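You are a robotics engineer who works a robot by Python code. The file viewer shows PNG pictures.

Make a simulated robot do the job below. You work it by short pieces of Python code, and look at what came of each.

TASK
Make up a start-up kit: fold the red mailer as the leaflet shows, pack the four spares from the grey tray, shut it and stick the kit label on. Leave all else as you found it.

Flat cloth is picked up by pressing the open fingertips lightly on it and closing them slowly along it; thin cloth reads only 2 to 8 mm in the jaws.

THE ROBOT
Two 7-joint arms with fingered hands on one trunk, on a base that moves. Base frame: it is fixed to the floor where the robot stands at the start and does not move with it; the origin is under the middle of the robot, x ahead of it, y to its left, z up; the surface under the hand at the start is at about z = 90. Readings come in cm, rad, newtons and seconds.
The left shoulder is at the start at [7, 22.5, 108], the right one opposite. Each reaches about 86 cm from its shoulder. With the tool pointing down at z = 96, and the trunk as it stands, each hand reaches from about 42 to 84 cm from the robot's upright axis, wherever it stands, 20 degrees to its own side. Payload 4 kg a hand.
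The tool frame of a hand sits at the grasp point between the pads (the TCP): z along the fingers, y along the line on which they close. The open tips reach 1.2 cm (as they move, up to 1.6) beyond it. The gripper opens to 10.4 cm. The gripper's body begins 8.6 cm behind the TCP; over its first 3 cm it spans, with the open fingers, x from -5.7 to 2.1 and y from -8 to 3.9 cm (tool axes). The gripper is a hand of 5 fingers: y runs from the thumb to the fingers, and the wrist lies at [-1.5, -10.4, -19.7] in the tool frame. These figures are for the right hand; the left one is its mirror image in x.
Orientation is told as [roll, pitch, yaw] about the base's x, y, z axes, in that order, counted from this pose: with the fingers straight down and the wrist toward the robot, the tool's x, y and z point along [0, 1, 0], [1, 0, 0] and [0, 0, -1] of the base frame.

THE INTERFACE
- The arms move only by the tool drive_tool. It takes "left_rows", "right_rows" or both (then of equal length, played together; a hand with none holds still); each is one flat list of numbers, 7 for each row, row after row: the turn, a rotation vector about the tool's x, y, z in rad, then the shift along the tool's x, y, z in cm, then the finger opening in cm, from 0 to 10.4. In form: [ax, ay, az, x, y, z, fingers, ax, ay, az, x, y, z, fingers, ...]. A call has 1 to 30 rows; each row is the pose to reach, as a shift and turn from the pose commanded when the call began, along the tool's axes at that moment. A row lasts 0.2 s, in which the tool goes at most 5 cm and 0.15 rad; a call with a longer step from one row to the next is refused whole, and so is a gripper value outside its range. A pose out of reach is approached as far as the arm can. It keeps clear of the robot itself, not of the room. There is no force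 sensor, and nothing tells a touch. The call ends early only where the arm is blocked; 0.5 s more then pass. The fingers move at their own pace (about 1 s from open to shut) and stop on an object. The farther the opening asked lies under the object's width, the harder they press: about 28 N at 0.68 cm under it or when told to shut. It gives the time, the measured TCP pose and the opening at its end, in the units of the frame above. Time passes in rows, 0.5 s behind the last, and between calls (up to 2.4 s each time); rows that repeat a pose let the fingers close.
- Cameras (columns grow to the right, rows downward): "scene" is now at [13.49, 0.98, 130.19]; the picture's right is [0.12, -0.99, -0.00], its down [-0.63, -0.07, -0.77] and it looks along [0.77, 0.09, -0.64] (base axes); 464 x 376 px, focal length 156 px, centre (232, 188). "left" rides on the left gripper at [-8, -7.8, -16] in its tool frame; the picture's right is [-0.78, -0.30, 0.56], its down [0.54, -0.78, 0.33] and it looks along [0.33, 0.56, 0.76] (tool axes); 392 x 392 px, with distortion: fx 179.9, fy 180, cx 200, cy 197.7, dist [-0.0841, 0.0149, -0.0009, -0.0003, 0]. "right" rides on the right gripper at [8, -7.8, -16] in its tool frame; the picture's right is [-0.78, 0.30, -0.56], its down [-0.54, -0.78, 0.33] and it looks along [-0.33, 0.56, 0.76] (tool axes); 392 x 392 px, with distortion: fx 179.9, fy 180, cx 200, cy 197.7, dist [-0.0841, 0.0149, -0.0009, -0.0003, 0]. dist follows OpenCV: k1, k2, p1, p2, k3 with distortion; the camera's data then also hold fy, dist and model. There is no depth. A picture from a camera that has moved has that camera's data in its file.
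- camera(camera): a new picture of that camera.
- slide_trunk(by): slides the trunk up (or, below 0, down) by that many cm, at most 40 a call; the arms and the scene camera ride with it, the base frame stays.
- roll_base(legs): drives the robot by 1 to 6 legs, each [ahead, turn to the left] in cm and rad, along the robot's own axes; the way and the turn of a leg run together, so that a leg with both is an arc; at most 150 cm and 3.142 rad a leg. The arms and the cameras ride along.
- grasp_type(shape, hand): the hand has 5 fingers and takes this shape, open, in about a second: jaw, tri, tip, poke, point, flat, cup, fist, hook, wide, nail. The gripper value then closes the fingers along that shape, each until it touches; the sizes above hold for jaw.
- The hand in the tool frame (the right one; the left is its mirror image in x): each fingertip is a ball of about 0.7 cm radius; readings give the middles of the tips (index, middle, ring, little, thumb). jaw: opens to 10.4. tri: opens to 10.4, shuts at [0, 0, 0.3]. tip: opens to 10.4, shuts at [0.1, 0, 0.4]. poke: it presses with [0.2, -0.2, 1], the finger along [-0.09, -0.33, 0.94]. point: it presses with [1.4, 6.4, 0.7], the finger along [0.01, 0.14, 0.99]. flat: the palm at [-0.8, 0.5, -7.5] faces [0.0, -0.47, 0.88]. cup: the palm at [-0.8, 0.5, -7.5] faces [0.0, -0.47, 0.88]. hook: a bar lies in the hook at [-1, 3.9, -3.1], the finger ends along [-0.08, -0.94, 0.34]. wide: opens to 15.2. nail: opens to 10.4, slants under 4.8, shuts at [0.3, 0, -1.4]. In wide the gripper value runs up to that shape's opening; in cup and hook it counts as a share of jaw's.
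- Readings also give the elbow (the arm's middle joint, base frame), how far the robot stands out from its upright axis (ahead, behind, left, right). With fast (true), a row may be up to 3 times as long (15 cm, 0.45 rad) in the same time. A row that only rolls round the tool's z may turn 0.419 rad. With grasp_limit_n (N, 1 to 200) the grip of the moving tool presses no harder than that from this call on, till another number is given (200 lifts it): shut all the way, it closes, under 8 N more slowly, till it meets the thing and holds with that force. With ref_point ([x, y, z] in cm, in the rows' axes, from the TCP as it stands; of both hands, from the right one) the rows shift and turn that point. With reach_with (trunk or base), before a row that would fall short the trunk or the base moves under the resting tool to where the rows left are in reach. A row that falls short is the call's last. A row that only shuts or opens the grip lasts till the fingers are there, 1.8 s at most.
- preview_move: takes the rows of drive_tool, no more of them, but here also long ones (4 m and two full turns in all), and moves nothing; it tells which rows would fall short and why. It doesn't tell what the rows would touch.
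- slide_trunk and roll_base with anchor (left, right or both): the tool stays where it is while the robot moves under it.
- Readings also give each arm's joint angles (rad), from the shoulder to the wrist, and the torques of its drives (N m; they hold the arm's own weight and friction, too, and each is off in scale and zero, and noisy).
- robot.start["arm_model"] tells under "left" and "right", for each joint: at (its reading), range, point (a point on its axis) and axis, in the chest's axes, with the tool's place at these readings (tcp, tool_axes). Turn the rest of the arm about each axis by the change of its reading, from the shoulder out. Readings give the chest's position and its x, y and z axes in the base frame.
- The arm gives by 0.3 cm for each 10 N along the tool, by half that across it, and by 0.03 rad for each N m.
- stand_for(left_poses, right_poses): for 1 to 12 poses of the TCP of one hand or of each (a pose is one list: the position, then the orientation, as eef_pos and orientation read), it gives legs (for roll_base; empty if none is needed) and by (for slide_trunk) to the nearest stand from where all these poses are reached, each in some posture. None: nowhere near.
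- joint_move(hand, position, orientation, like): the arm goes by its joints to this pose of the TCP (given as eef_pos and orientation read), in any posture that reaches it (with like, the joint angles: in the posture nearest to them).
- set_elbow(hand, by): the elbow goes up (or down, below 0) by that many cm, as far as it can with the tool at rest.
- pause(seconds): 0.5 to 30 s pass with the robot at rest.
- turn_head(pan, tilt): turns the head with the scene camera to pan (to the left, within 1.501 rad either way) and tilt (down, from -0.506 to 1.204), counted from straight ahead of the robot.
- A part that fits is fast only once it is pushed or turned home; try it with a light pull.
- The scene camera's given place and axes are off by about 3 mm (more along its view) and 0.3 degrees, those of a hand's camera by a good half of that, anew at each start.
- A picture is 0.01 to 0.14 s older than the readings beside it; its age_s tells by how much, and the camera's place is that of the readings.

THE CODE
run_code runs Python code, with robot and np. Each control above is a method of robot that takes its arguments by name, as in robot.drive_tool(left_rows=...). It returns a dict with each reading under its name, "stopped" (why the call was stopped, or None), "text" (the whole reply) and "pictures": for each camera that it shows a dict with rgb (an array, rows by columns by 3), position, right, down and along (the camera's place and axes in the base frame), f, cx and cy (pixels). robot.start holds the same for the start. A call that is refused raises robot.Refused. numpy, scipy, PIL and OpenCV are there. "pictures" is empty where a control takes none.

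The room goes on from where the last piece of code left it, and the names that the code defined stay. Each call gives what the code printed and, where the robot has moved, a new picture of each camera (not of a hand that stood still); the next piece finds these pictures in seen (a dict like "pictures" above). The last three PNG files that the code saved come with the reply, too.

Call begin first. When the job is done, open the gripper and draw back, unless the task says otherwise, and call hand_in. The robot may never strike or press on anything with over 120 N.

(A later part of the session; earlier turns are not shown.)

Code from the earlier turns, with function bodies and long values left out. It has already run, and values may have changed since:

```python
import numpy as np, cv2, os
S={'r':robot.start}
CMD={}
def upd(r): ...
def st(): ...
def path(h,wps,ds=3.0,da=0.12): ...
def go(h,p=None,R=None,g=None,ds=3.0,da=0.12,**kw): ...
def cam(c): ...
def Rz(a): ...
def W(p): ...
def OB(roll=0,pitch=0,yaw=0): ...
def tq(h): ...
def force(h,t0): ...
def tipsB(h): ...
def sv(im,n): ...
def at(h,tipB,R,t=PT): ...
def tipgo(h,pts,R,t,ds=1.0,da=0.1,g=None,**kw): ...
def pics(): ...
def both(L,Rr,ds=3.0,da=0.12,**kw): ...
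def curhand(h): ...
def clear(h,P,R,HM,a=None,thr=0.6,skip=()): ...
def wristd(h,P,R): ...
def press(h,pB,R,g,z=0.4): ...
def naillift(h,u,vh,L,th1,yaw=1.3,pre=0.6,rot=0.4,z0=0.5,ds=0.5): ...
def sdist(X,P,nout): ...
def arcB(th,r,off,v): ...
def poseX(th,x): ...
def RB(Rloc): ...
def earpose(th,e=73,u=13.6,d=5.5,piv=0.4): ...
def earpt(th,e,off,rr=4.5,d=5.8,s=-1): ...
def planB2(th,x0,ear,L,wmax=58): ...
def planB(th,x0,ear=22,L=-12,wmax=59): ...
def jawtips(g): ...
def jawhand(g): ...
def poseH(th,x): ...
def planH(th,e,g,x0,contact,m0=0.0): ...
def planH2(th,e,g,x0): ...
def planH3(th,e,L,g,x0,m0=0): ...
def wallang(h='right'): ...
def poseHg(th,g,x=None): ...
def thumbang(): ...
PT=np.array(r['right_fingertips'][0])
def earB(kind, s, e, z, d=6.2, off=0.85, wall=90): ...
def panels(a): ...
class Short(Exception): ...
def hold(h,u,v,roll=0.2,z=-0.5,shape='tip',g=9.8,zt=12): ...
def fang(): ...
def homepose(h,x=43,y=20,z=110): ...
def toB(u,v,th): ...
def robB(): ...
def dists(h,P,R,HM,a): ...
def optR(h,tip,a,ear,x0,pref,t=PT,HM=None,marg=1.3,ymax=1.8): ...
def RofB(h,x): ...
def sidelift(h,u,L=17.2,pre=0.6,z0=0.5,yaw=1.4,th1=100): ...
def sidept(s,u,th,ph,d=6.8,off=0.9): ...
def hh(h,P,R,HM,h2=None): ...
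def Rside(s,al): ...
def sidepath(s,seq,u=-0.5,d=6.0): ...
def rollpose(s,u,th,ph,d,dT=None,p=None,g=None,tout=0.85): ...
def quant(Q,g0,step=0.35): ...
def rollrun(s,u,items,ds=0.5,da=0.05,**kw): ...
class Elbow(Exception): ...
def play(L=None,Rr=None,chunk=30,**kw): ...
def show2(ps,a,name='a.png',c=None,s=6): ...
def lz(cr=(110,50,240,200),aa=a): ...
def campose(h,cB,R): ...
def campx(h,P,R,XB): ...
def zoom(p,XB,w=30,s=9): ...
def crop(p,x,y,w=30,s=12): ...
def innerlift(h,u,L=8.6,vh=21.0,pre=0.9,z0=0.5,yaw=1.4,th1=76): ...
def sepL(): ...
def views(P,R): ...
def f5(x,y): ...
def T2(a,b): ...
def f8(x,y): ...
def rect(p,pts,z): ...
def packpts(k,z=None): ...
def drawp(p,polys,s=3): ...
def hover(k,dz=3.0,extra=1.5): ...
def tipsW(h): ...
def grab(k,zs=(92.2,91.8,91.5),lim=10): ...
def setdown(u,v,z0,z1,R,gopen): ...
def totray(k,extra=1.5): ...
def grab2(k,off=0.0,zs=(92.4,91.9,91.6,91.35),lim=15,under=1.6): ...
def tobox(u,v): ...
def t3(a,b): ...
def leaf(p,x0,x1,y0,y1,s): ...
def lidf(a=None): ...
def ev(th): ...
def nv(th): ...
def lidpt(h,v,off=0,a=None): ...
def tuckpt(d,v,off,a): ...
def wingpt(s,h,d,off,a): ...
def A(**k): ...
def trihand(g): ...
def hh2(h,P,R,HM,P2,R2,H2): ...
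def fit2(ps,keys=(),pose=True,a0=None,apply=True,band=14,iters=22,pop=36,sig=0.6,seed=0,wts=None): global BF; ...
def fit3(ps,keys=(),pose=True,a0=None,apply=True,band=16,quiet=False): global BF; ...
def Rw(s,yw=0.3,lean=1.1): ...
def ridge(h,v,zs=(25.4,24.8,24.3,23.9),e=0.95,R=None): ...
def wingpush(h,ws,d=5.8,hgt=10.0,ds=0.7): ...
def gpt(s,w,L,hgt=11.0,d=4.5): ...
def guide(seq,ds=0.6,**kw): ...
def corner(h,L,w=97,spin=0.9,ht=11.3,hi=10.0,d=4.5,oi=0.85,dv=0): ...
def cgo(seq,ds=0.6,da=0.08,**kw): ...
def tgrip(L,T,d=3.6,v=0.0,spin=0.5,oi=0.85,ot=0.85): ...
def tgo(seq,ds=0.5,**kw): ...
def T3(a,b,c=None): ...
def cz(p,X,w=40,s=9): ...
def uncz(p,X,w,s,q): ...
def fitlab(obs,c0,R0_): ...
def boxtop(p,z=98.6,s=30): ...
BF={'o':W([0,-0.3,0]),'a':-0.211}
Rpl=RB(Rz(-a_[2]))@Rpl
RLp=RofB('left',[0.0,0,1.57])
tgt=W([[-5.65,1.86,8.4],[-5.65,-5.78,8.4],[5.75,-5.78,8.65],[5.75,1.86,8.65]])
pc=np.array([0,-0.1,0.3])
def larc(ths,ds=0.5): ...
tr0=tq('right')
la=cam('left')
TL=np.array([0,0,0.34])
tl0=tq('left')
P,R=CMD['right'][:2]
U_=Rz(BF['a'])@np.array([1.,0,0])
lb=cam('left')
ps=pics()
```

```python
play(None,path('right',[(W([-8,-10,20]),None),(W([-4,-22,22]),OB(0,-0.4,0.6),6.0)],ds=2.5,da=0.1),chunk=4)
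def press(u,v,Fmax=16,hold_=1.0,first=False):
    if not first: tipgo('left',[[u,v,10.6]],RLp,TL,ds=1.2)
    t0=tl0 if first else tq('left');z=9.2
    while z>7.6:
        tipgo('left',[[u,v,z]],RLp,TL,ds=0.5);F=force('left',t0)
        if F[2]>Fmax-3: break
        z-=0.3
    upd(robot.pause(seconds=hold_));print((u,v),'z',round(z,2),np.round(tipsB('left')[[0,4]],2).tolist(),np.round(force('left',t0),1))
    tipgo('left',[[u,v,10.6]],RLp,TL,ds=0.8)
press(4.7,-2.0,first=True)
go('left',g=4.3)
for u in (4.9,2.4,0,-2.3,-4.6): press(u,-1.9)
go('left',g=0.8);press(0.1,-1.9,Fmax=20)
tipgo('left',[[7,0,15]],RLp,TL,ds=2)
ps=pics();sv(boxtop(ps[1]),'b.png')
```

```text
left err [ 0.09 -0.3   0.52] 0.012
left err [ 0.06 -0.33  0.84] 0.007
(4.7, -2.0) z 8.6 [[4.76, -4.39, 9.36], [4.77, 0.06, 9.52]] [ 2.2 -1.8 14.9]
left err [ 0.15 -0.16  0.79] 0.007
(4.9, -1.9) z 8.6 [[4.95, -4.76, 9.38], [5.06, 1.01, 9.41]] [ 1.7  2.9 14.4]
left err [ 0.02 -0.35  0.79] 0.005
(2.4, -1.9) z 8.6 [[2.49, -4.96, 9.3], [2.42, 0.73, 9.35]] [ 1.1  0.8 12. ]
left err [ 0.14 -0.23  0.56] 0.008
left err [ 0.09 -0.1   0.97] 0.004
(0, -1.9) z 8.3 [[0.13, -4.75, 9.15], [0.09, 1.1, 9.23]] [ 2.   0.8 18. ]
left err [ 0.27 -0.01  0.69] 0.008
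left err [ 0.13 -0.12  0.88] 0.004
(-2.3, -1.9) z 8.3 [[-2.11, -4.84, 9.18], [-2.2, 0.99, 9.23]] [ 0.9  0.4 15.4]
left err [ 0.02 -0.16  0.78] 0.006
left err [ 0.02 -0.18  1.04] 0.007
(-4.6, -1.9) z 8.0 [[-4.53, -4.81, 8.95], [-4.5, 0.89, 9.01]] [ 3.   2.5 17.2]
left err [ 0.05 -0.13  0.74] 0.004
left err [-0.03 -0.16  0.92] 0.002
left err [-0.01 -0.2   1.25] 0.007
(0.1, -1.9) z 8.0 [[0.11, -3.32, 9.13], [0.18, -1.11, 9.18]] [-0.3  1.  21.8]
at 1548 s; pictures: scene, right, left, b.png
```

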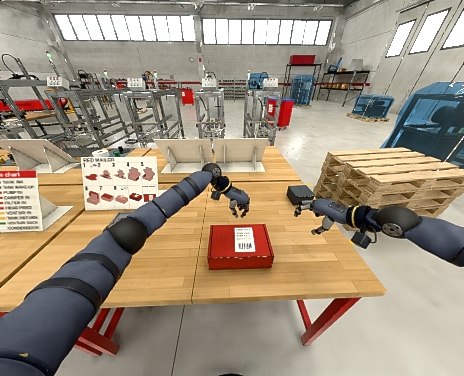

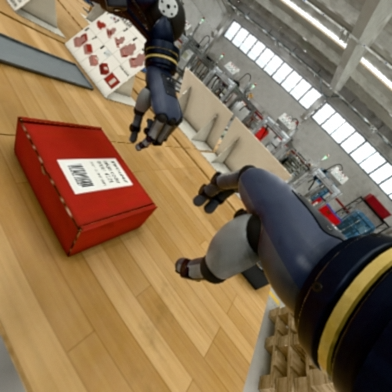

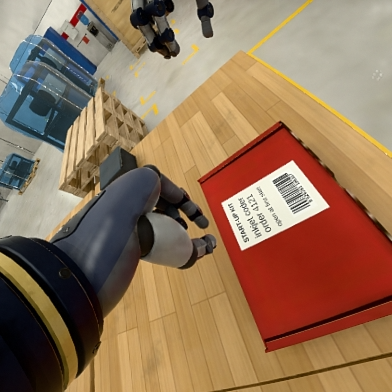

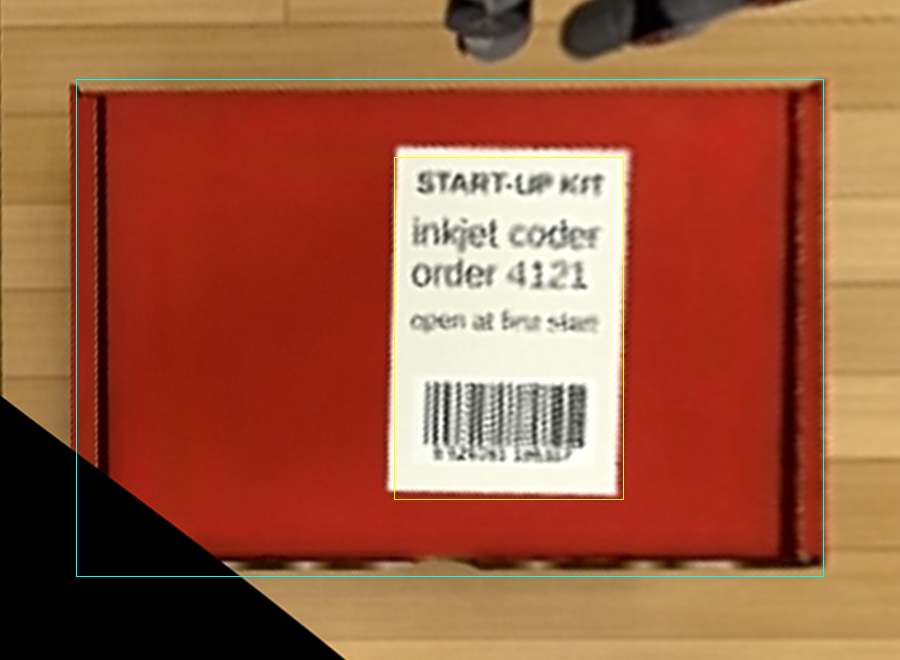

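```python
tipgo('left',[[5,4,19]],RLp,TL,ds=2)
upd(robot.grasp_type(shape='point',hand='left'));CMD['left'][2]=9.6
Rdr=RofB('left',[0,-0.5,1.45])
tipgo('left',[[1,-2,14]],Rdr,PT,ds=2,chunk=4);print(np.round(tipsB('left'),1).tolist())
tipgo('left',[[1,-2,10.2]],Rdr,PT,ds=1,chunk=4);t0=tq('left')
for z in (9.4,9.15,8.95,8.8,8.65):
    tipgo('left',[[1,-2,z]],Rdr,PT,ds=0.4);F=force('left',t0);print(z,np.round(tipsB('left')[0],2),np.round(F,1))
    if F[2]>2.5: break
q0=cam('left');s0=cam('scene');a0_=tipsB('left')[0]
tipgo('left',[[1,-1.1,z]],Rdr,PT,ds=0.2);print(np.round(tipsB('left')[0]-a0_,2),np.round(force('left',t0),1))
q1=cam('left');s1=cam('scene')
tipgo('left',[[1,-1.1,12]],Rdr,PT,ds=0.8)
sv(np.hstack([boxtop(q0),boxtop(q1)]),'b.png')
```

```text
[[1.3, -2.1, 14.0], [2.5, 7.0, 15.7], [4.0, 7.5, 16.1], [5.1, 8.0, 16.4], [0.4, 1.8, 14.9]]
9.4 [ 1.12 -1.88  9.27] [ 0.1 -0.   0.8]
9.15 [ 1.12 -1.85  9.16] [-0.5  1.4  3.4]
[0.02 0.58 0.18] [ 0.8 -4.1  2.5]
at 1558 s; pictures: scene, left, b.png
```

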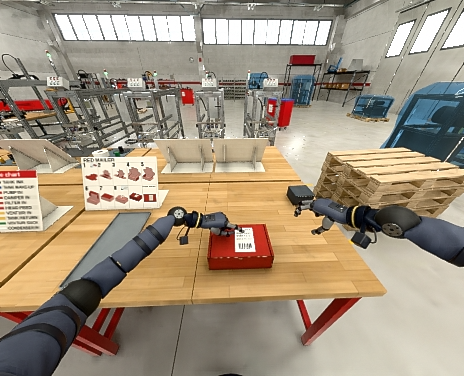

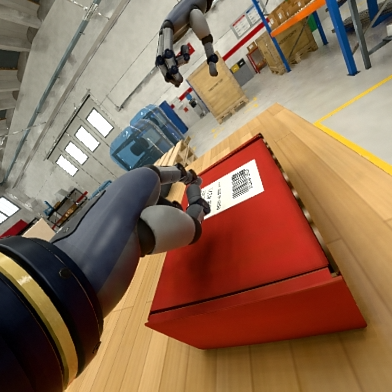

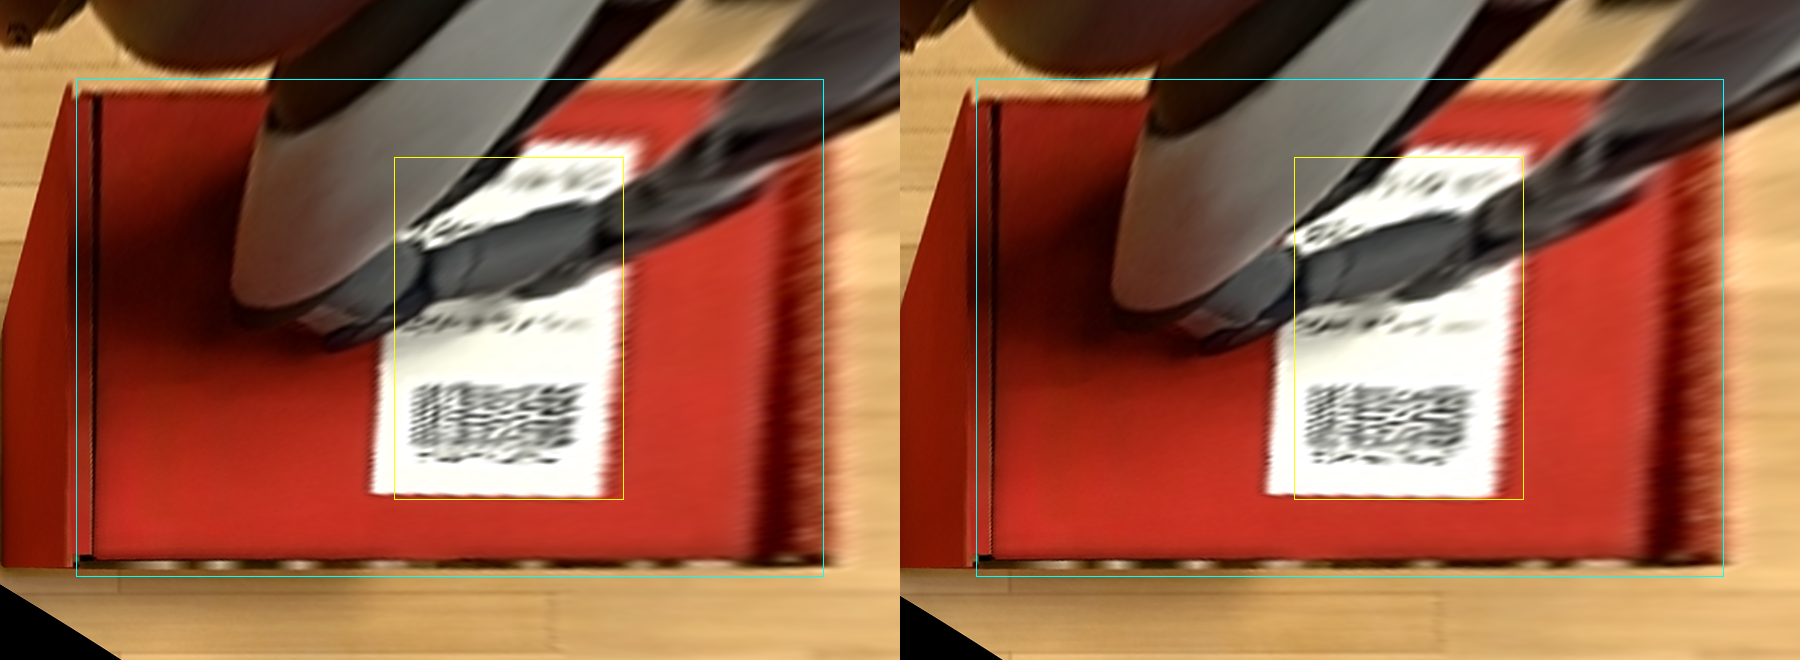

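```python
tipgo('left',[[0,6,19]],Rdr,PT,ds=2,chunk=4)
play(path('left',[(W([2,20,20]),RofB('left',[0.2,-0.25,1.2]))],ds=2.5,da=0.1),None,chunk=6)
upd(robot.grasp_type(shape='jaw',hand='left'));upd(robot.grasp_type(shape='jaw',hand='right'));CMD['left'][2]=CMD['right'][2]=10.4
both([(W([2,19,17]),RofB('left',[0.35,-0.2,1.2]),10.4)],[(W([2,-19,17]),RofB('right',[0.35,-0.2,1.2]),10.4)],chunk=6)
pa=pics();upd(robot.pause(seconds=30));pb=pics()
c_=W([0,0,6])
sv(np.vstack([np.hstack([cz(p[1],c_,95,4),cz(p[2],c_,95,4)]) for p in (pa,pb)]),'a.png')
sv(np.hstack([boxtop(pb[1]),boxtop(pb[2])]),'b.png');st()
```

```text
left [64.97, 38.83, 107.03] [0.35, -0.199, -1.412] w 9.59 jaw q [0.902, 0.911, -0.887, 1.941, 1.199, -0.913, -0.387] el [42.07, 77.7, 116.51]
right [56.91, 1.52, 106.85] [-0.351, -0.2, 0.987] w 9.91 jaw q [1.534, 1.131, -1.691, 1.792, 1.848, -0.552, -0.853] el [16.05, -17.87, 128.1]
t 1595.9 base [6.5, 37.78, -0.244] chest [6.47, 37.98, 128.92]
at 1597 s; pictures: scene, right, left, a.png, b.png
```

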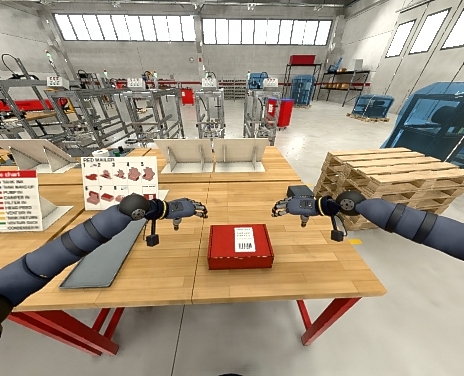

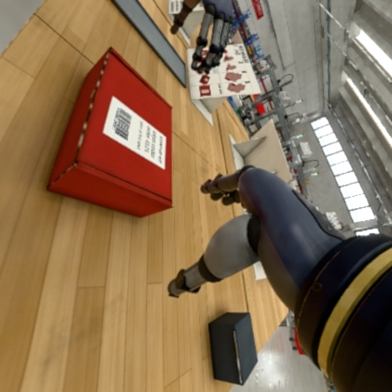

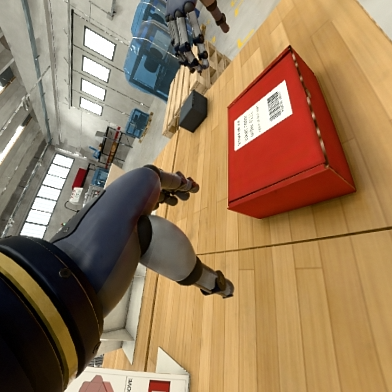

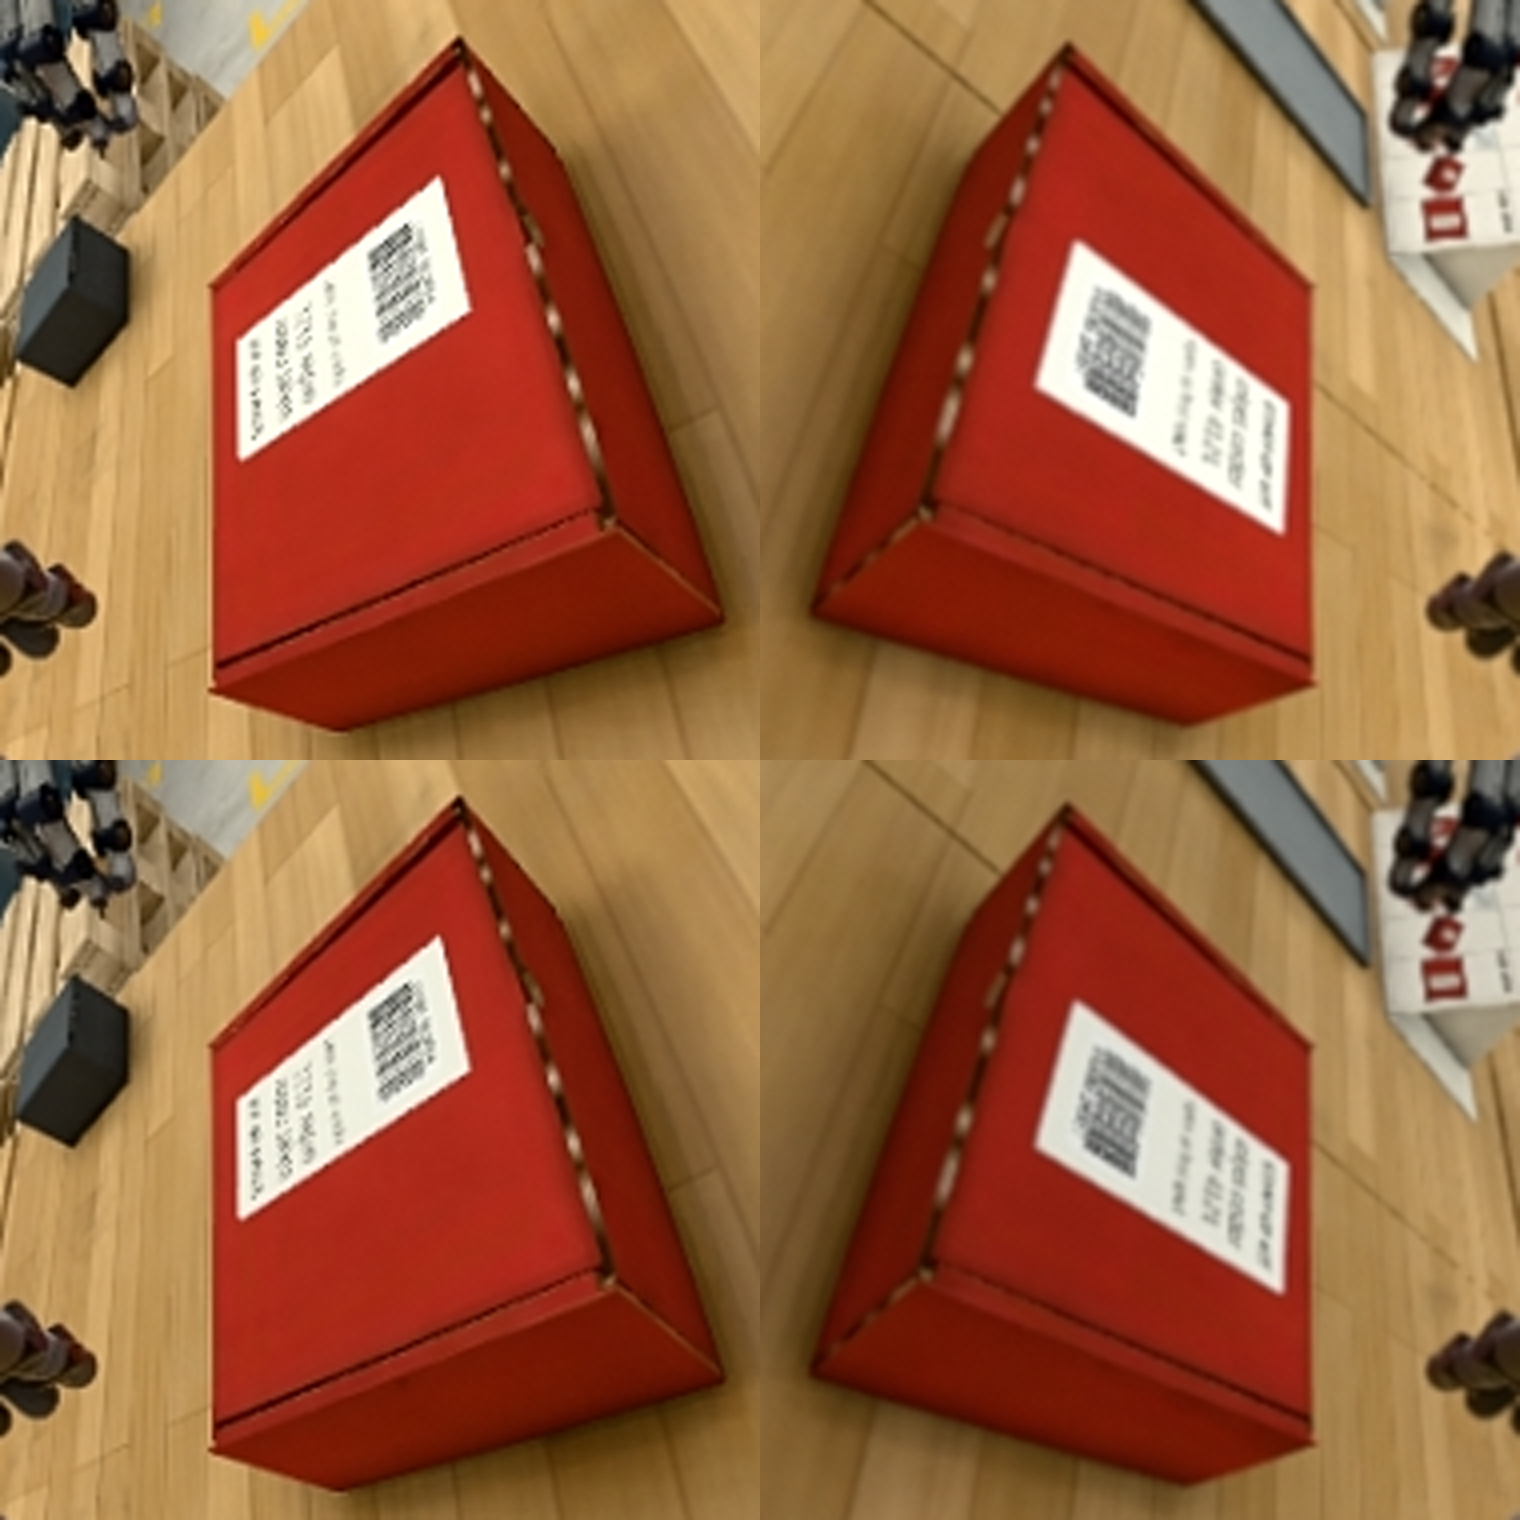

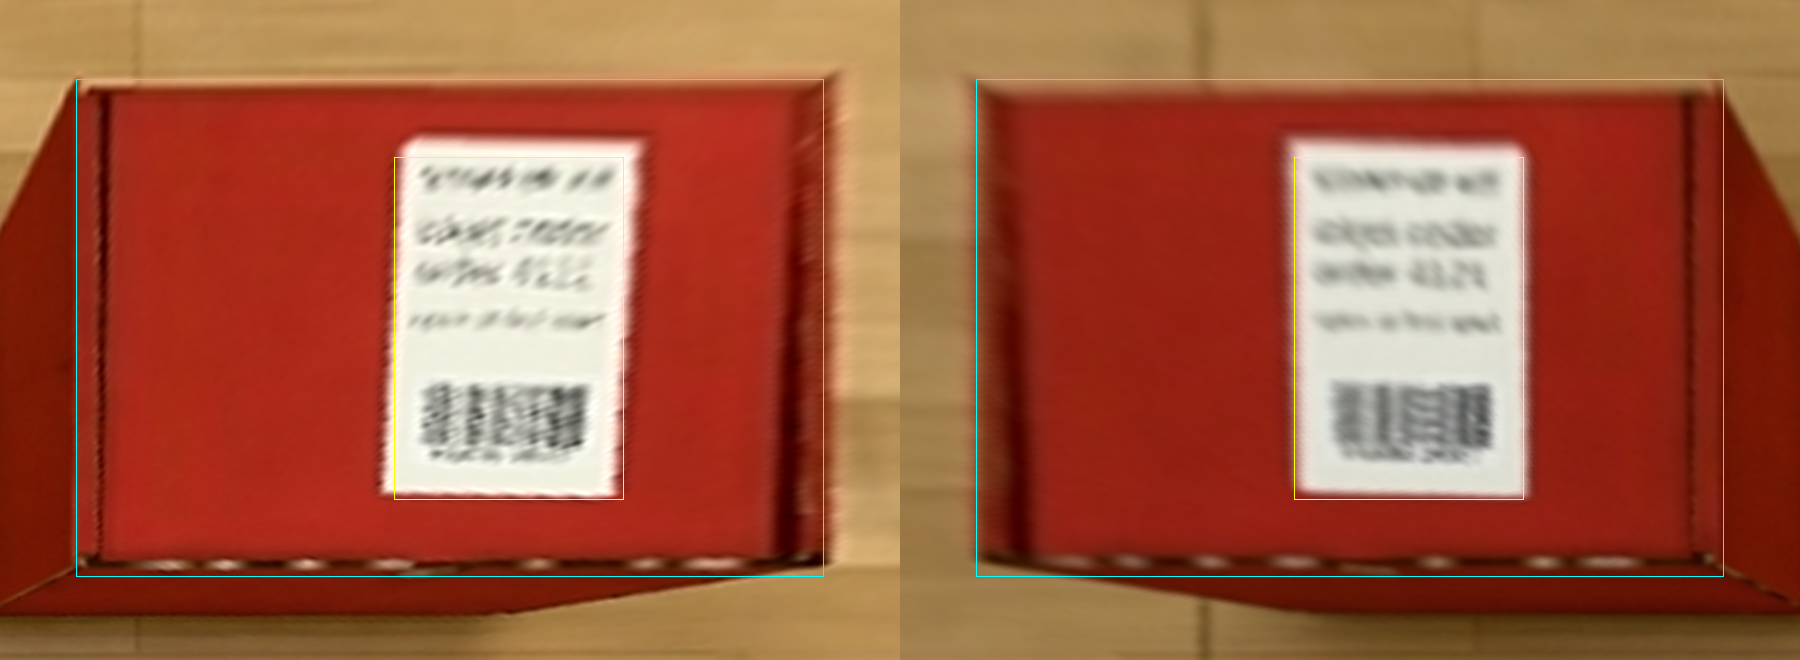

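```python
pl,Rl=homepose('left',x=42,y=28,z=118);pr,Rr_=homepose('right',x=42,y=28,z=118)
r=both([(pl,Rl,10.4)],[(pr,Rr_,10.4)],chunk=6)
r=robot.pause(seconds=2)
print(r['text'])
from PIL import Image
c=robot.camera(camera='scene')
im=Image.fromarray(c['pictures']['scene']['rgb'].astype('uint8'))
im.resize((im.width*3,im.height*3),Image.LANCZOS).save('final_scene.png')
```

```text
time: 1604.0
left_eef_pos: [54.17, 54.74, 118.16]
left_orientation: [0.0, -0.151, -1.044]
left_width: 9.59
left_shape: jaw
left_fingertips: [[-0.6, 5.94, 0.3], [1.08, 5.96, 0.39], [2.68, 5.96, 0.01], [4.37, 5.57, -1.93], [0.0, -5.88, 0.21]]
left_joint angles: [0.862, 1.595, -0.616, 2.22, 1.861, -0.969, -0.173]
left_joint torques: [5.41, 7.29, 5.75, -1.71, 0.23, 0.8, -0.14]
left_elbow: [28.38, 89.38, 129.64]
right_eef_pos: [40.42, 0.29, 118.02]
right_orientation: [0.0, -0.153, 0.555]
right_width: 9.91
right_shape: jaw
right_fingertips: [[0.6, 5.84, 0.3], [-1.07, 5.85, 0.39], [-2.66, 6.02, -0.01], [-4.3, 5.84, -1.85], [-0.02, -5.81, 0.21]]
right_joint angles: [1.78, 1.574, -1.525, 2.213, 1.854, -0.986, -0.178]
right_joint torques: [5.98, -3.37, 7.16, -2.39, 0.1, 0.54, 0.19]
right_elbow: [1.38, -17.95, 129.31]
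trunk travel left (down, up): [-78.4, 15.6]
robot x, y, heading: [6.5, 37.78, -0.244]
stands out: [50.1, 27.0, 62.3, 62.2]
chest position: [6.46, 37.99, 128.92]
chest axes: [[0.9688, -0.2477, -0.0001], [0.2477, 0.9688, 0.0], [0.0001, 0.0, 1.0]]
head pan, tilt: [0.0, 0.6]
at 1604 s; pictures: scene, right, left, final_scene.png
```

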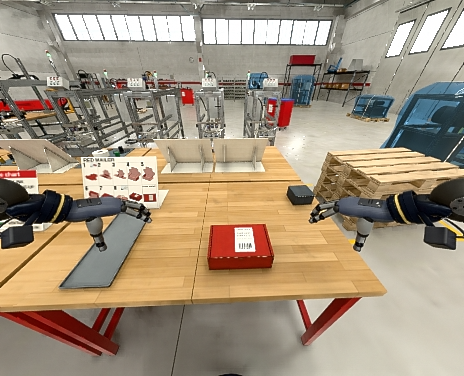

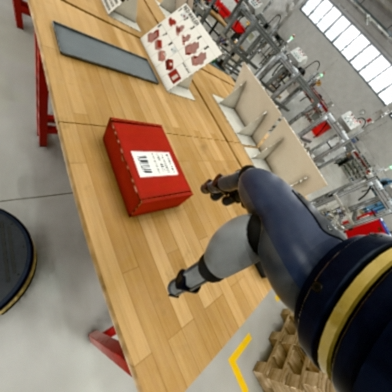

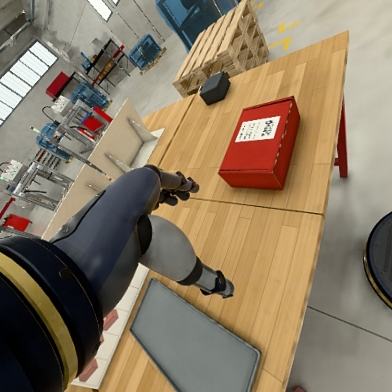

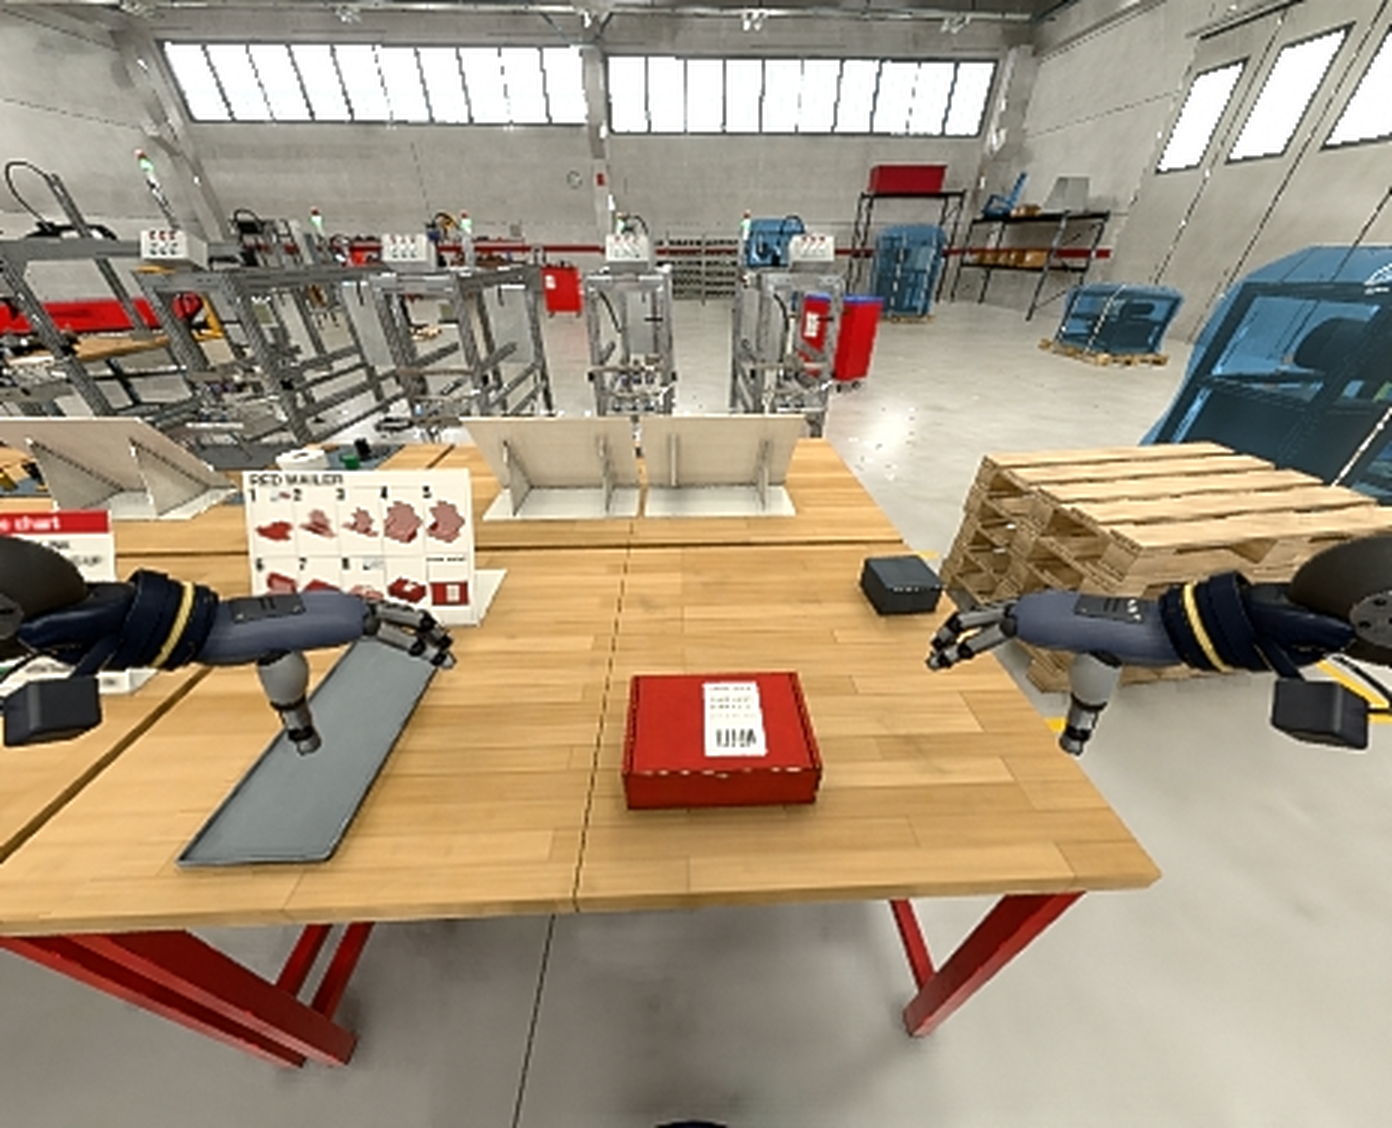

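Request:
hand_in()

```text
Handed in.
```

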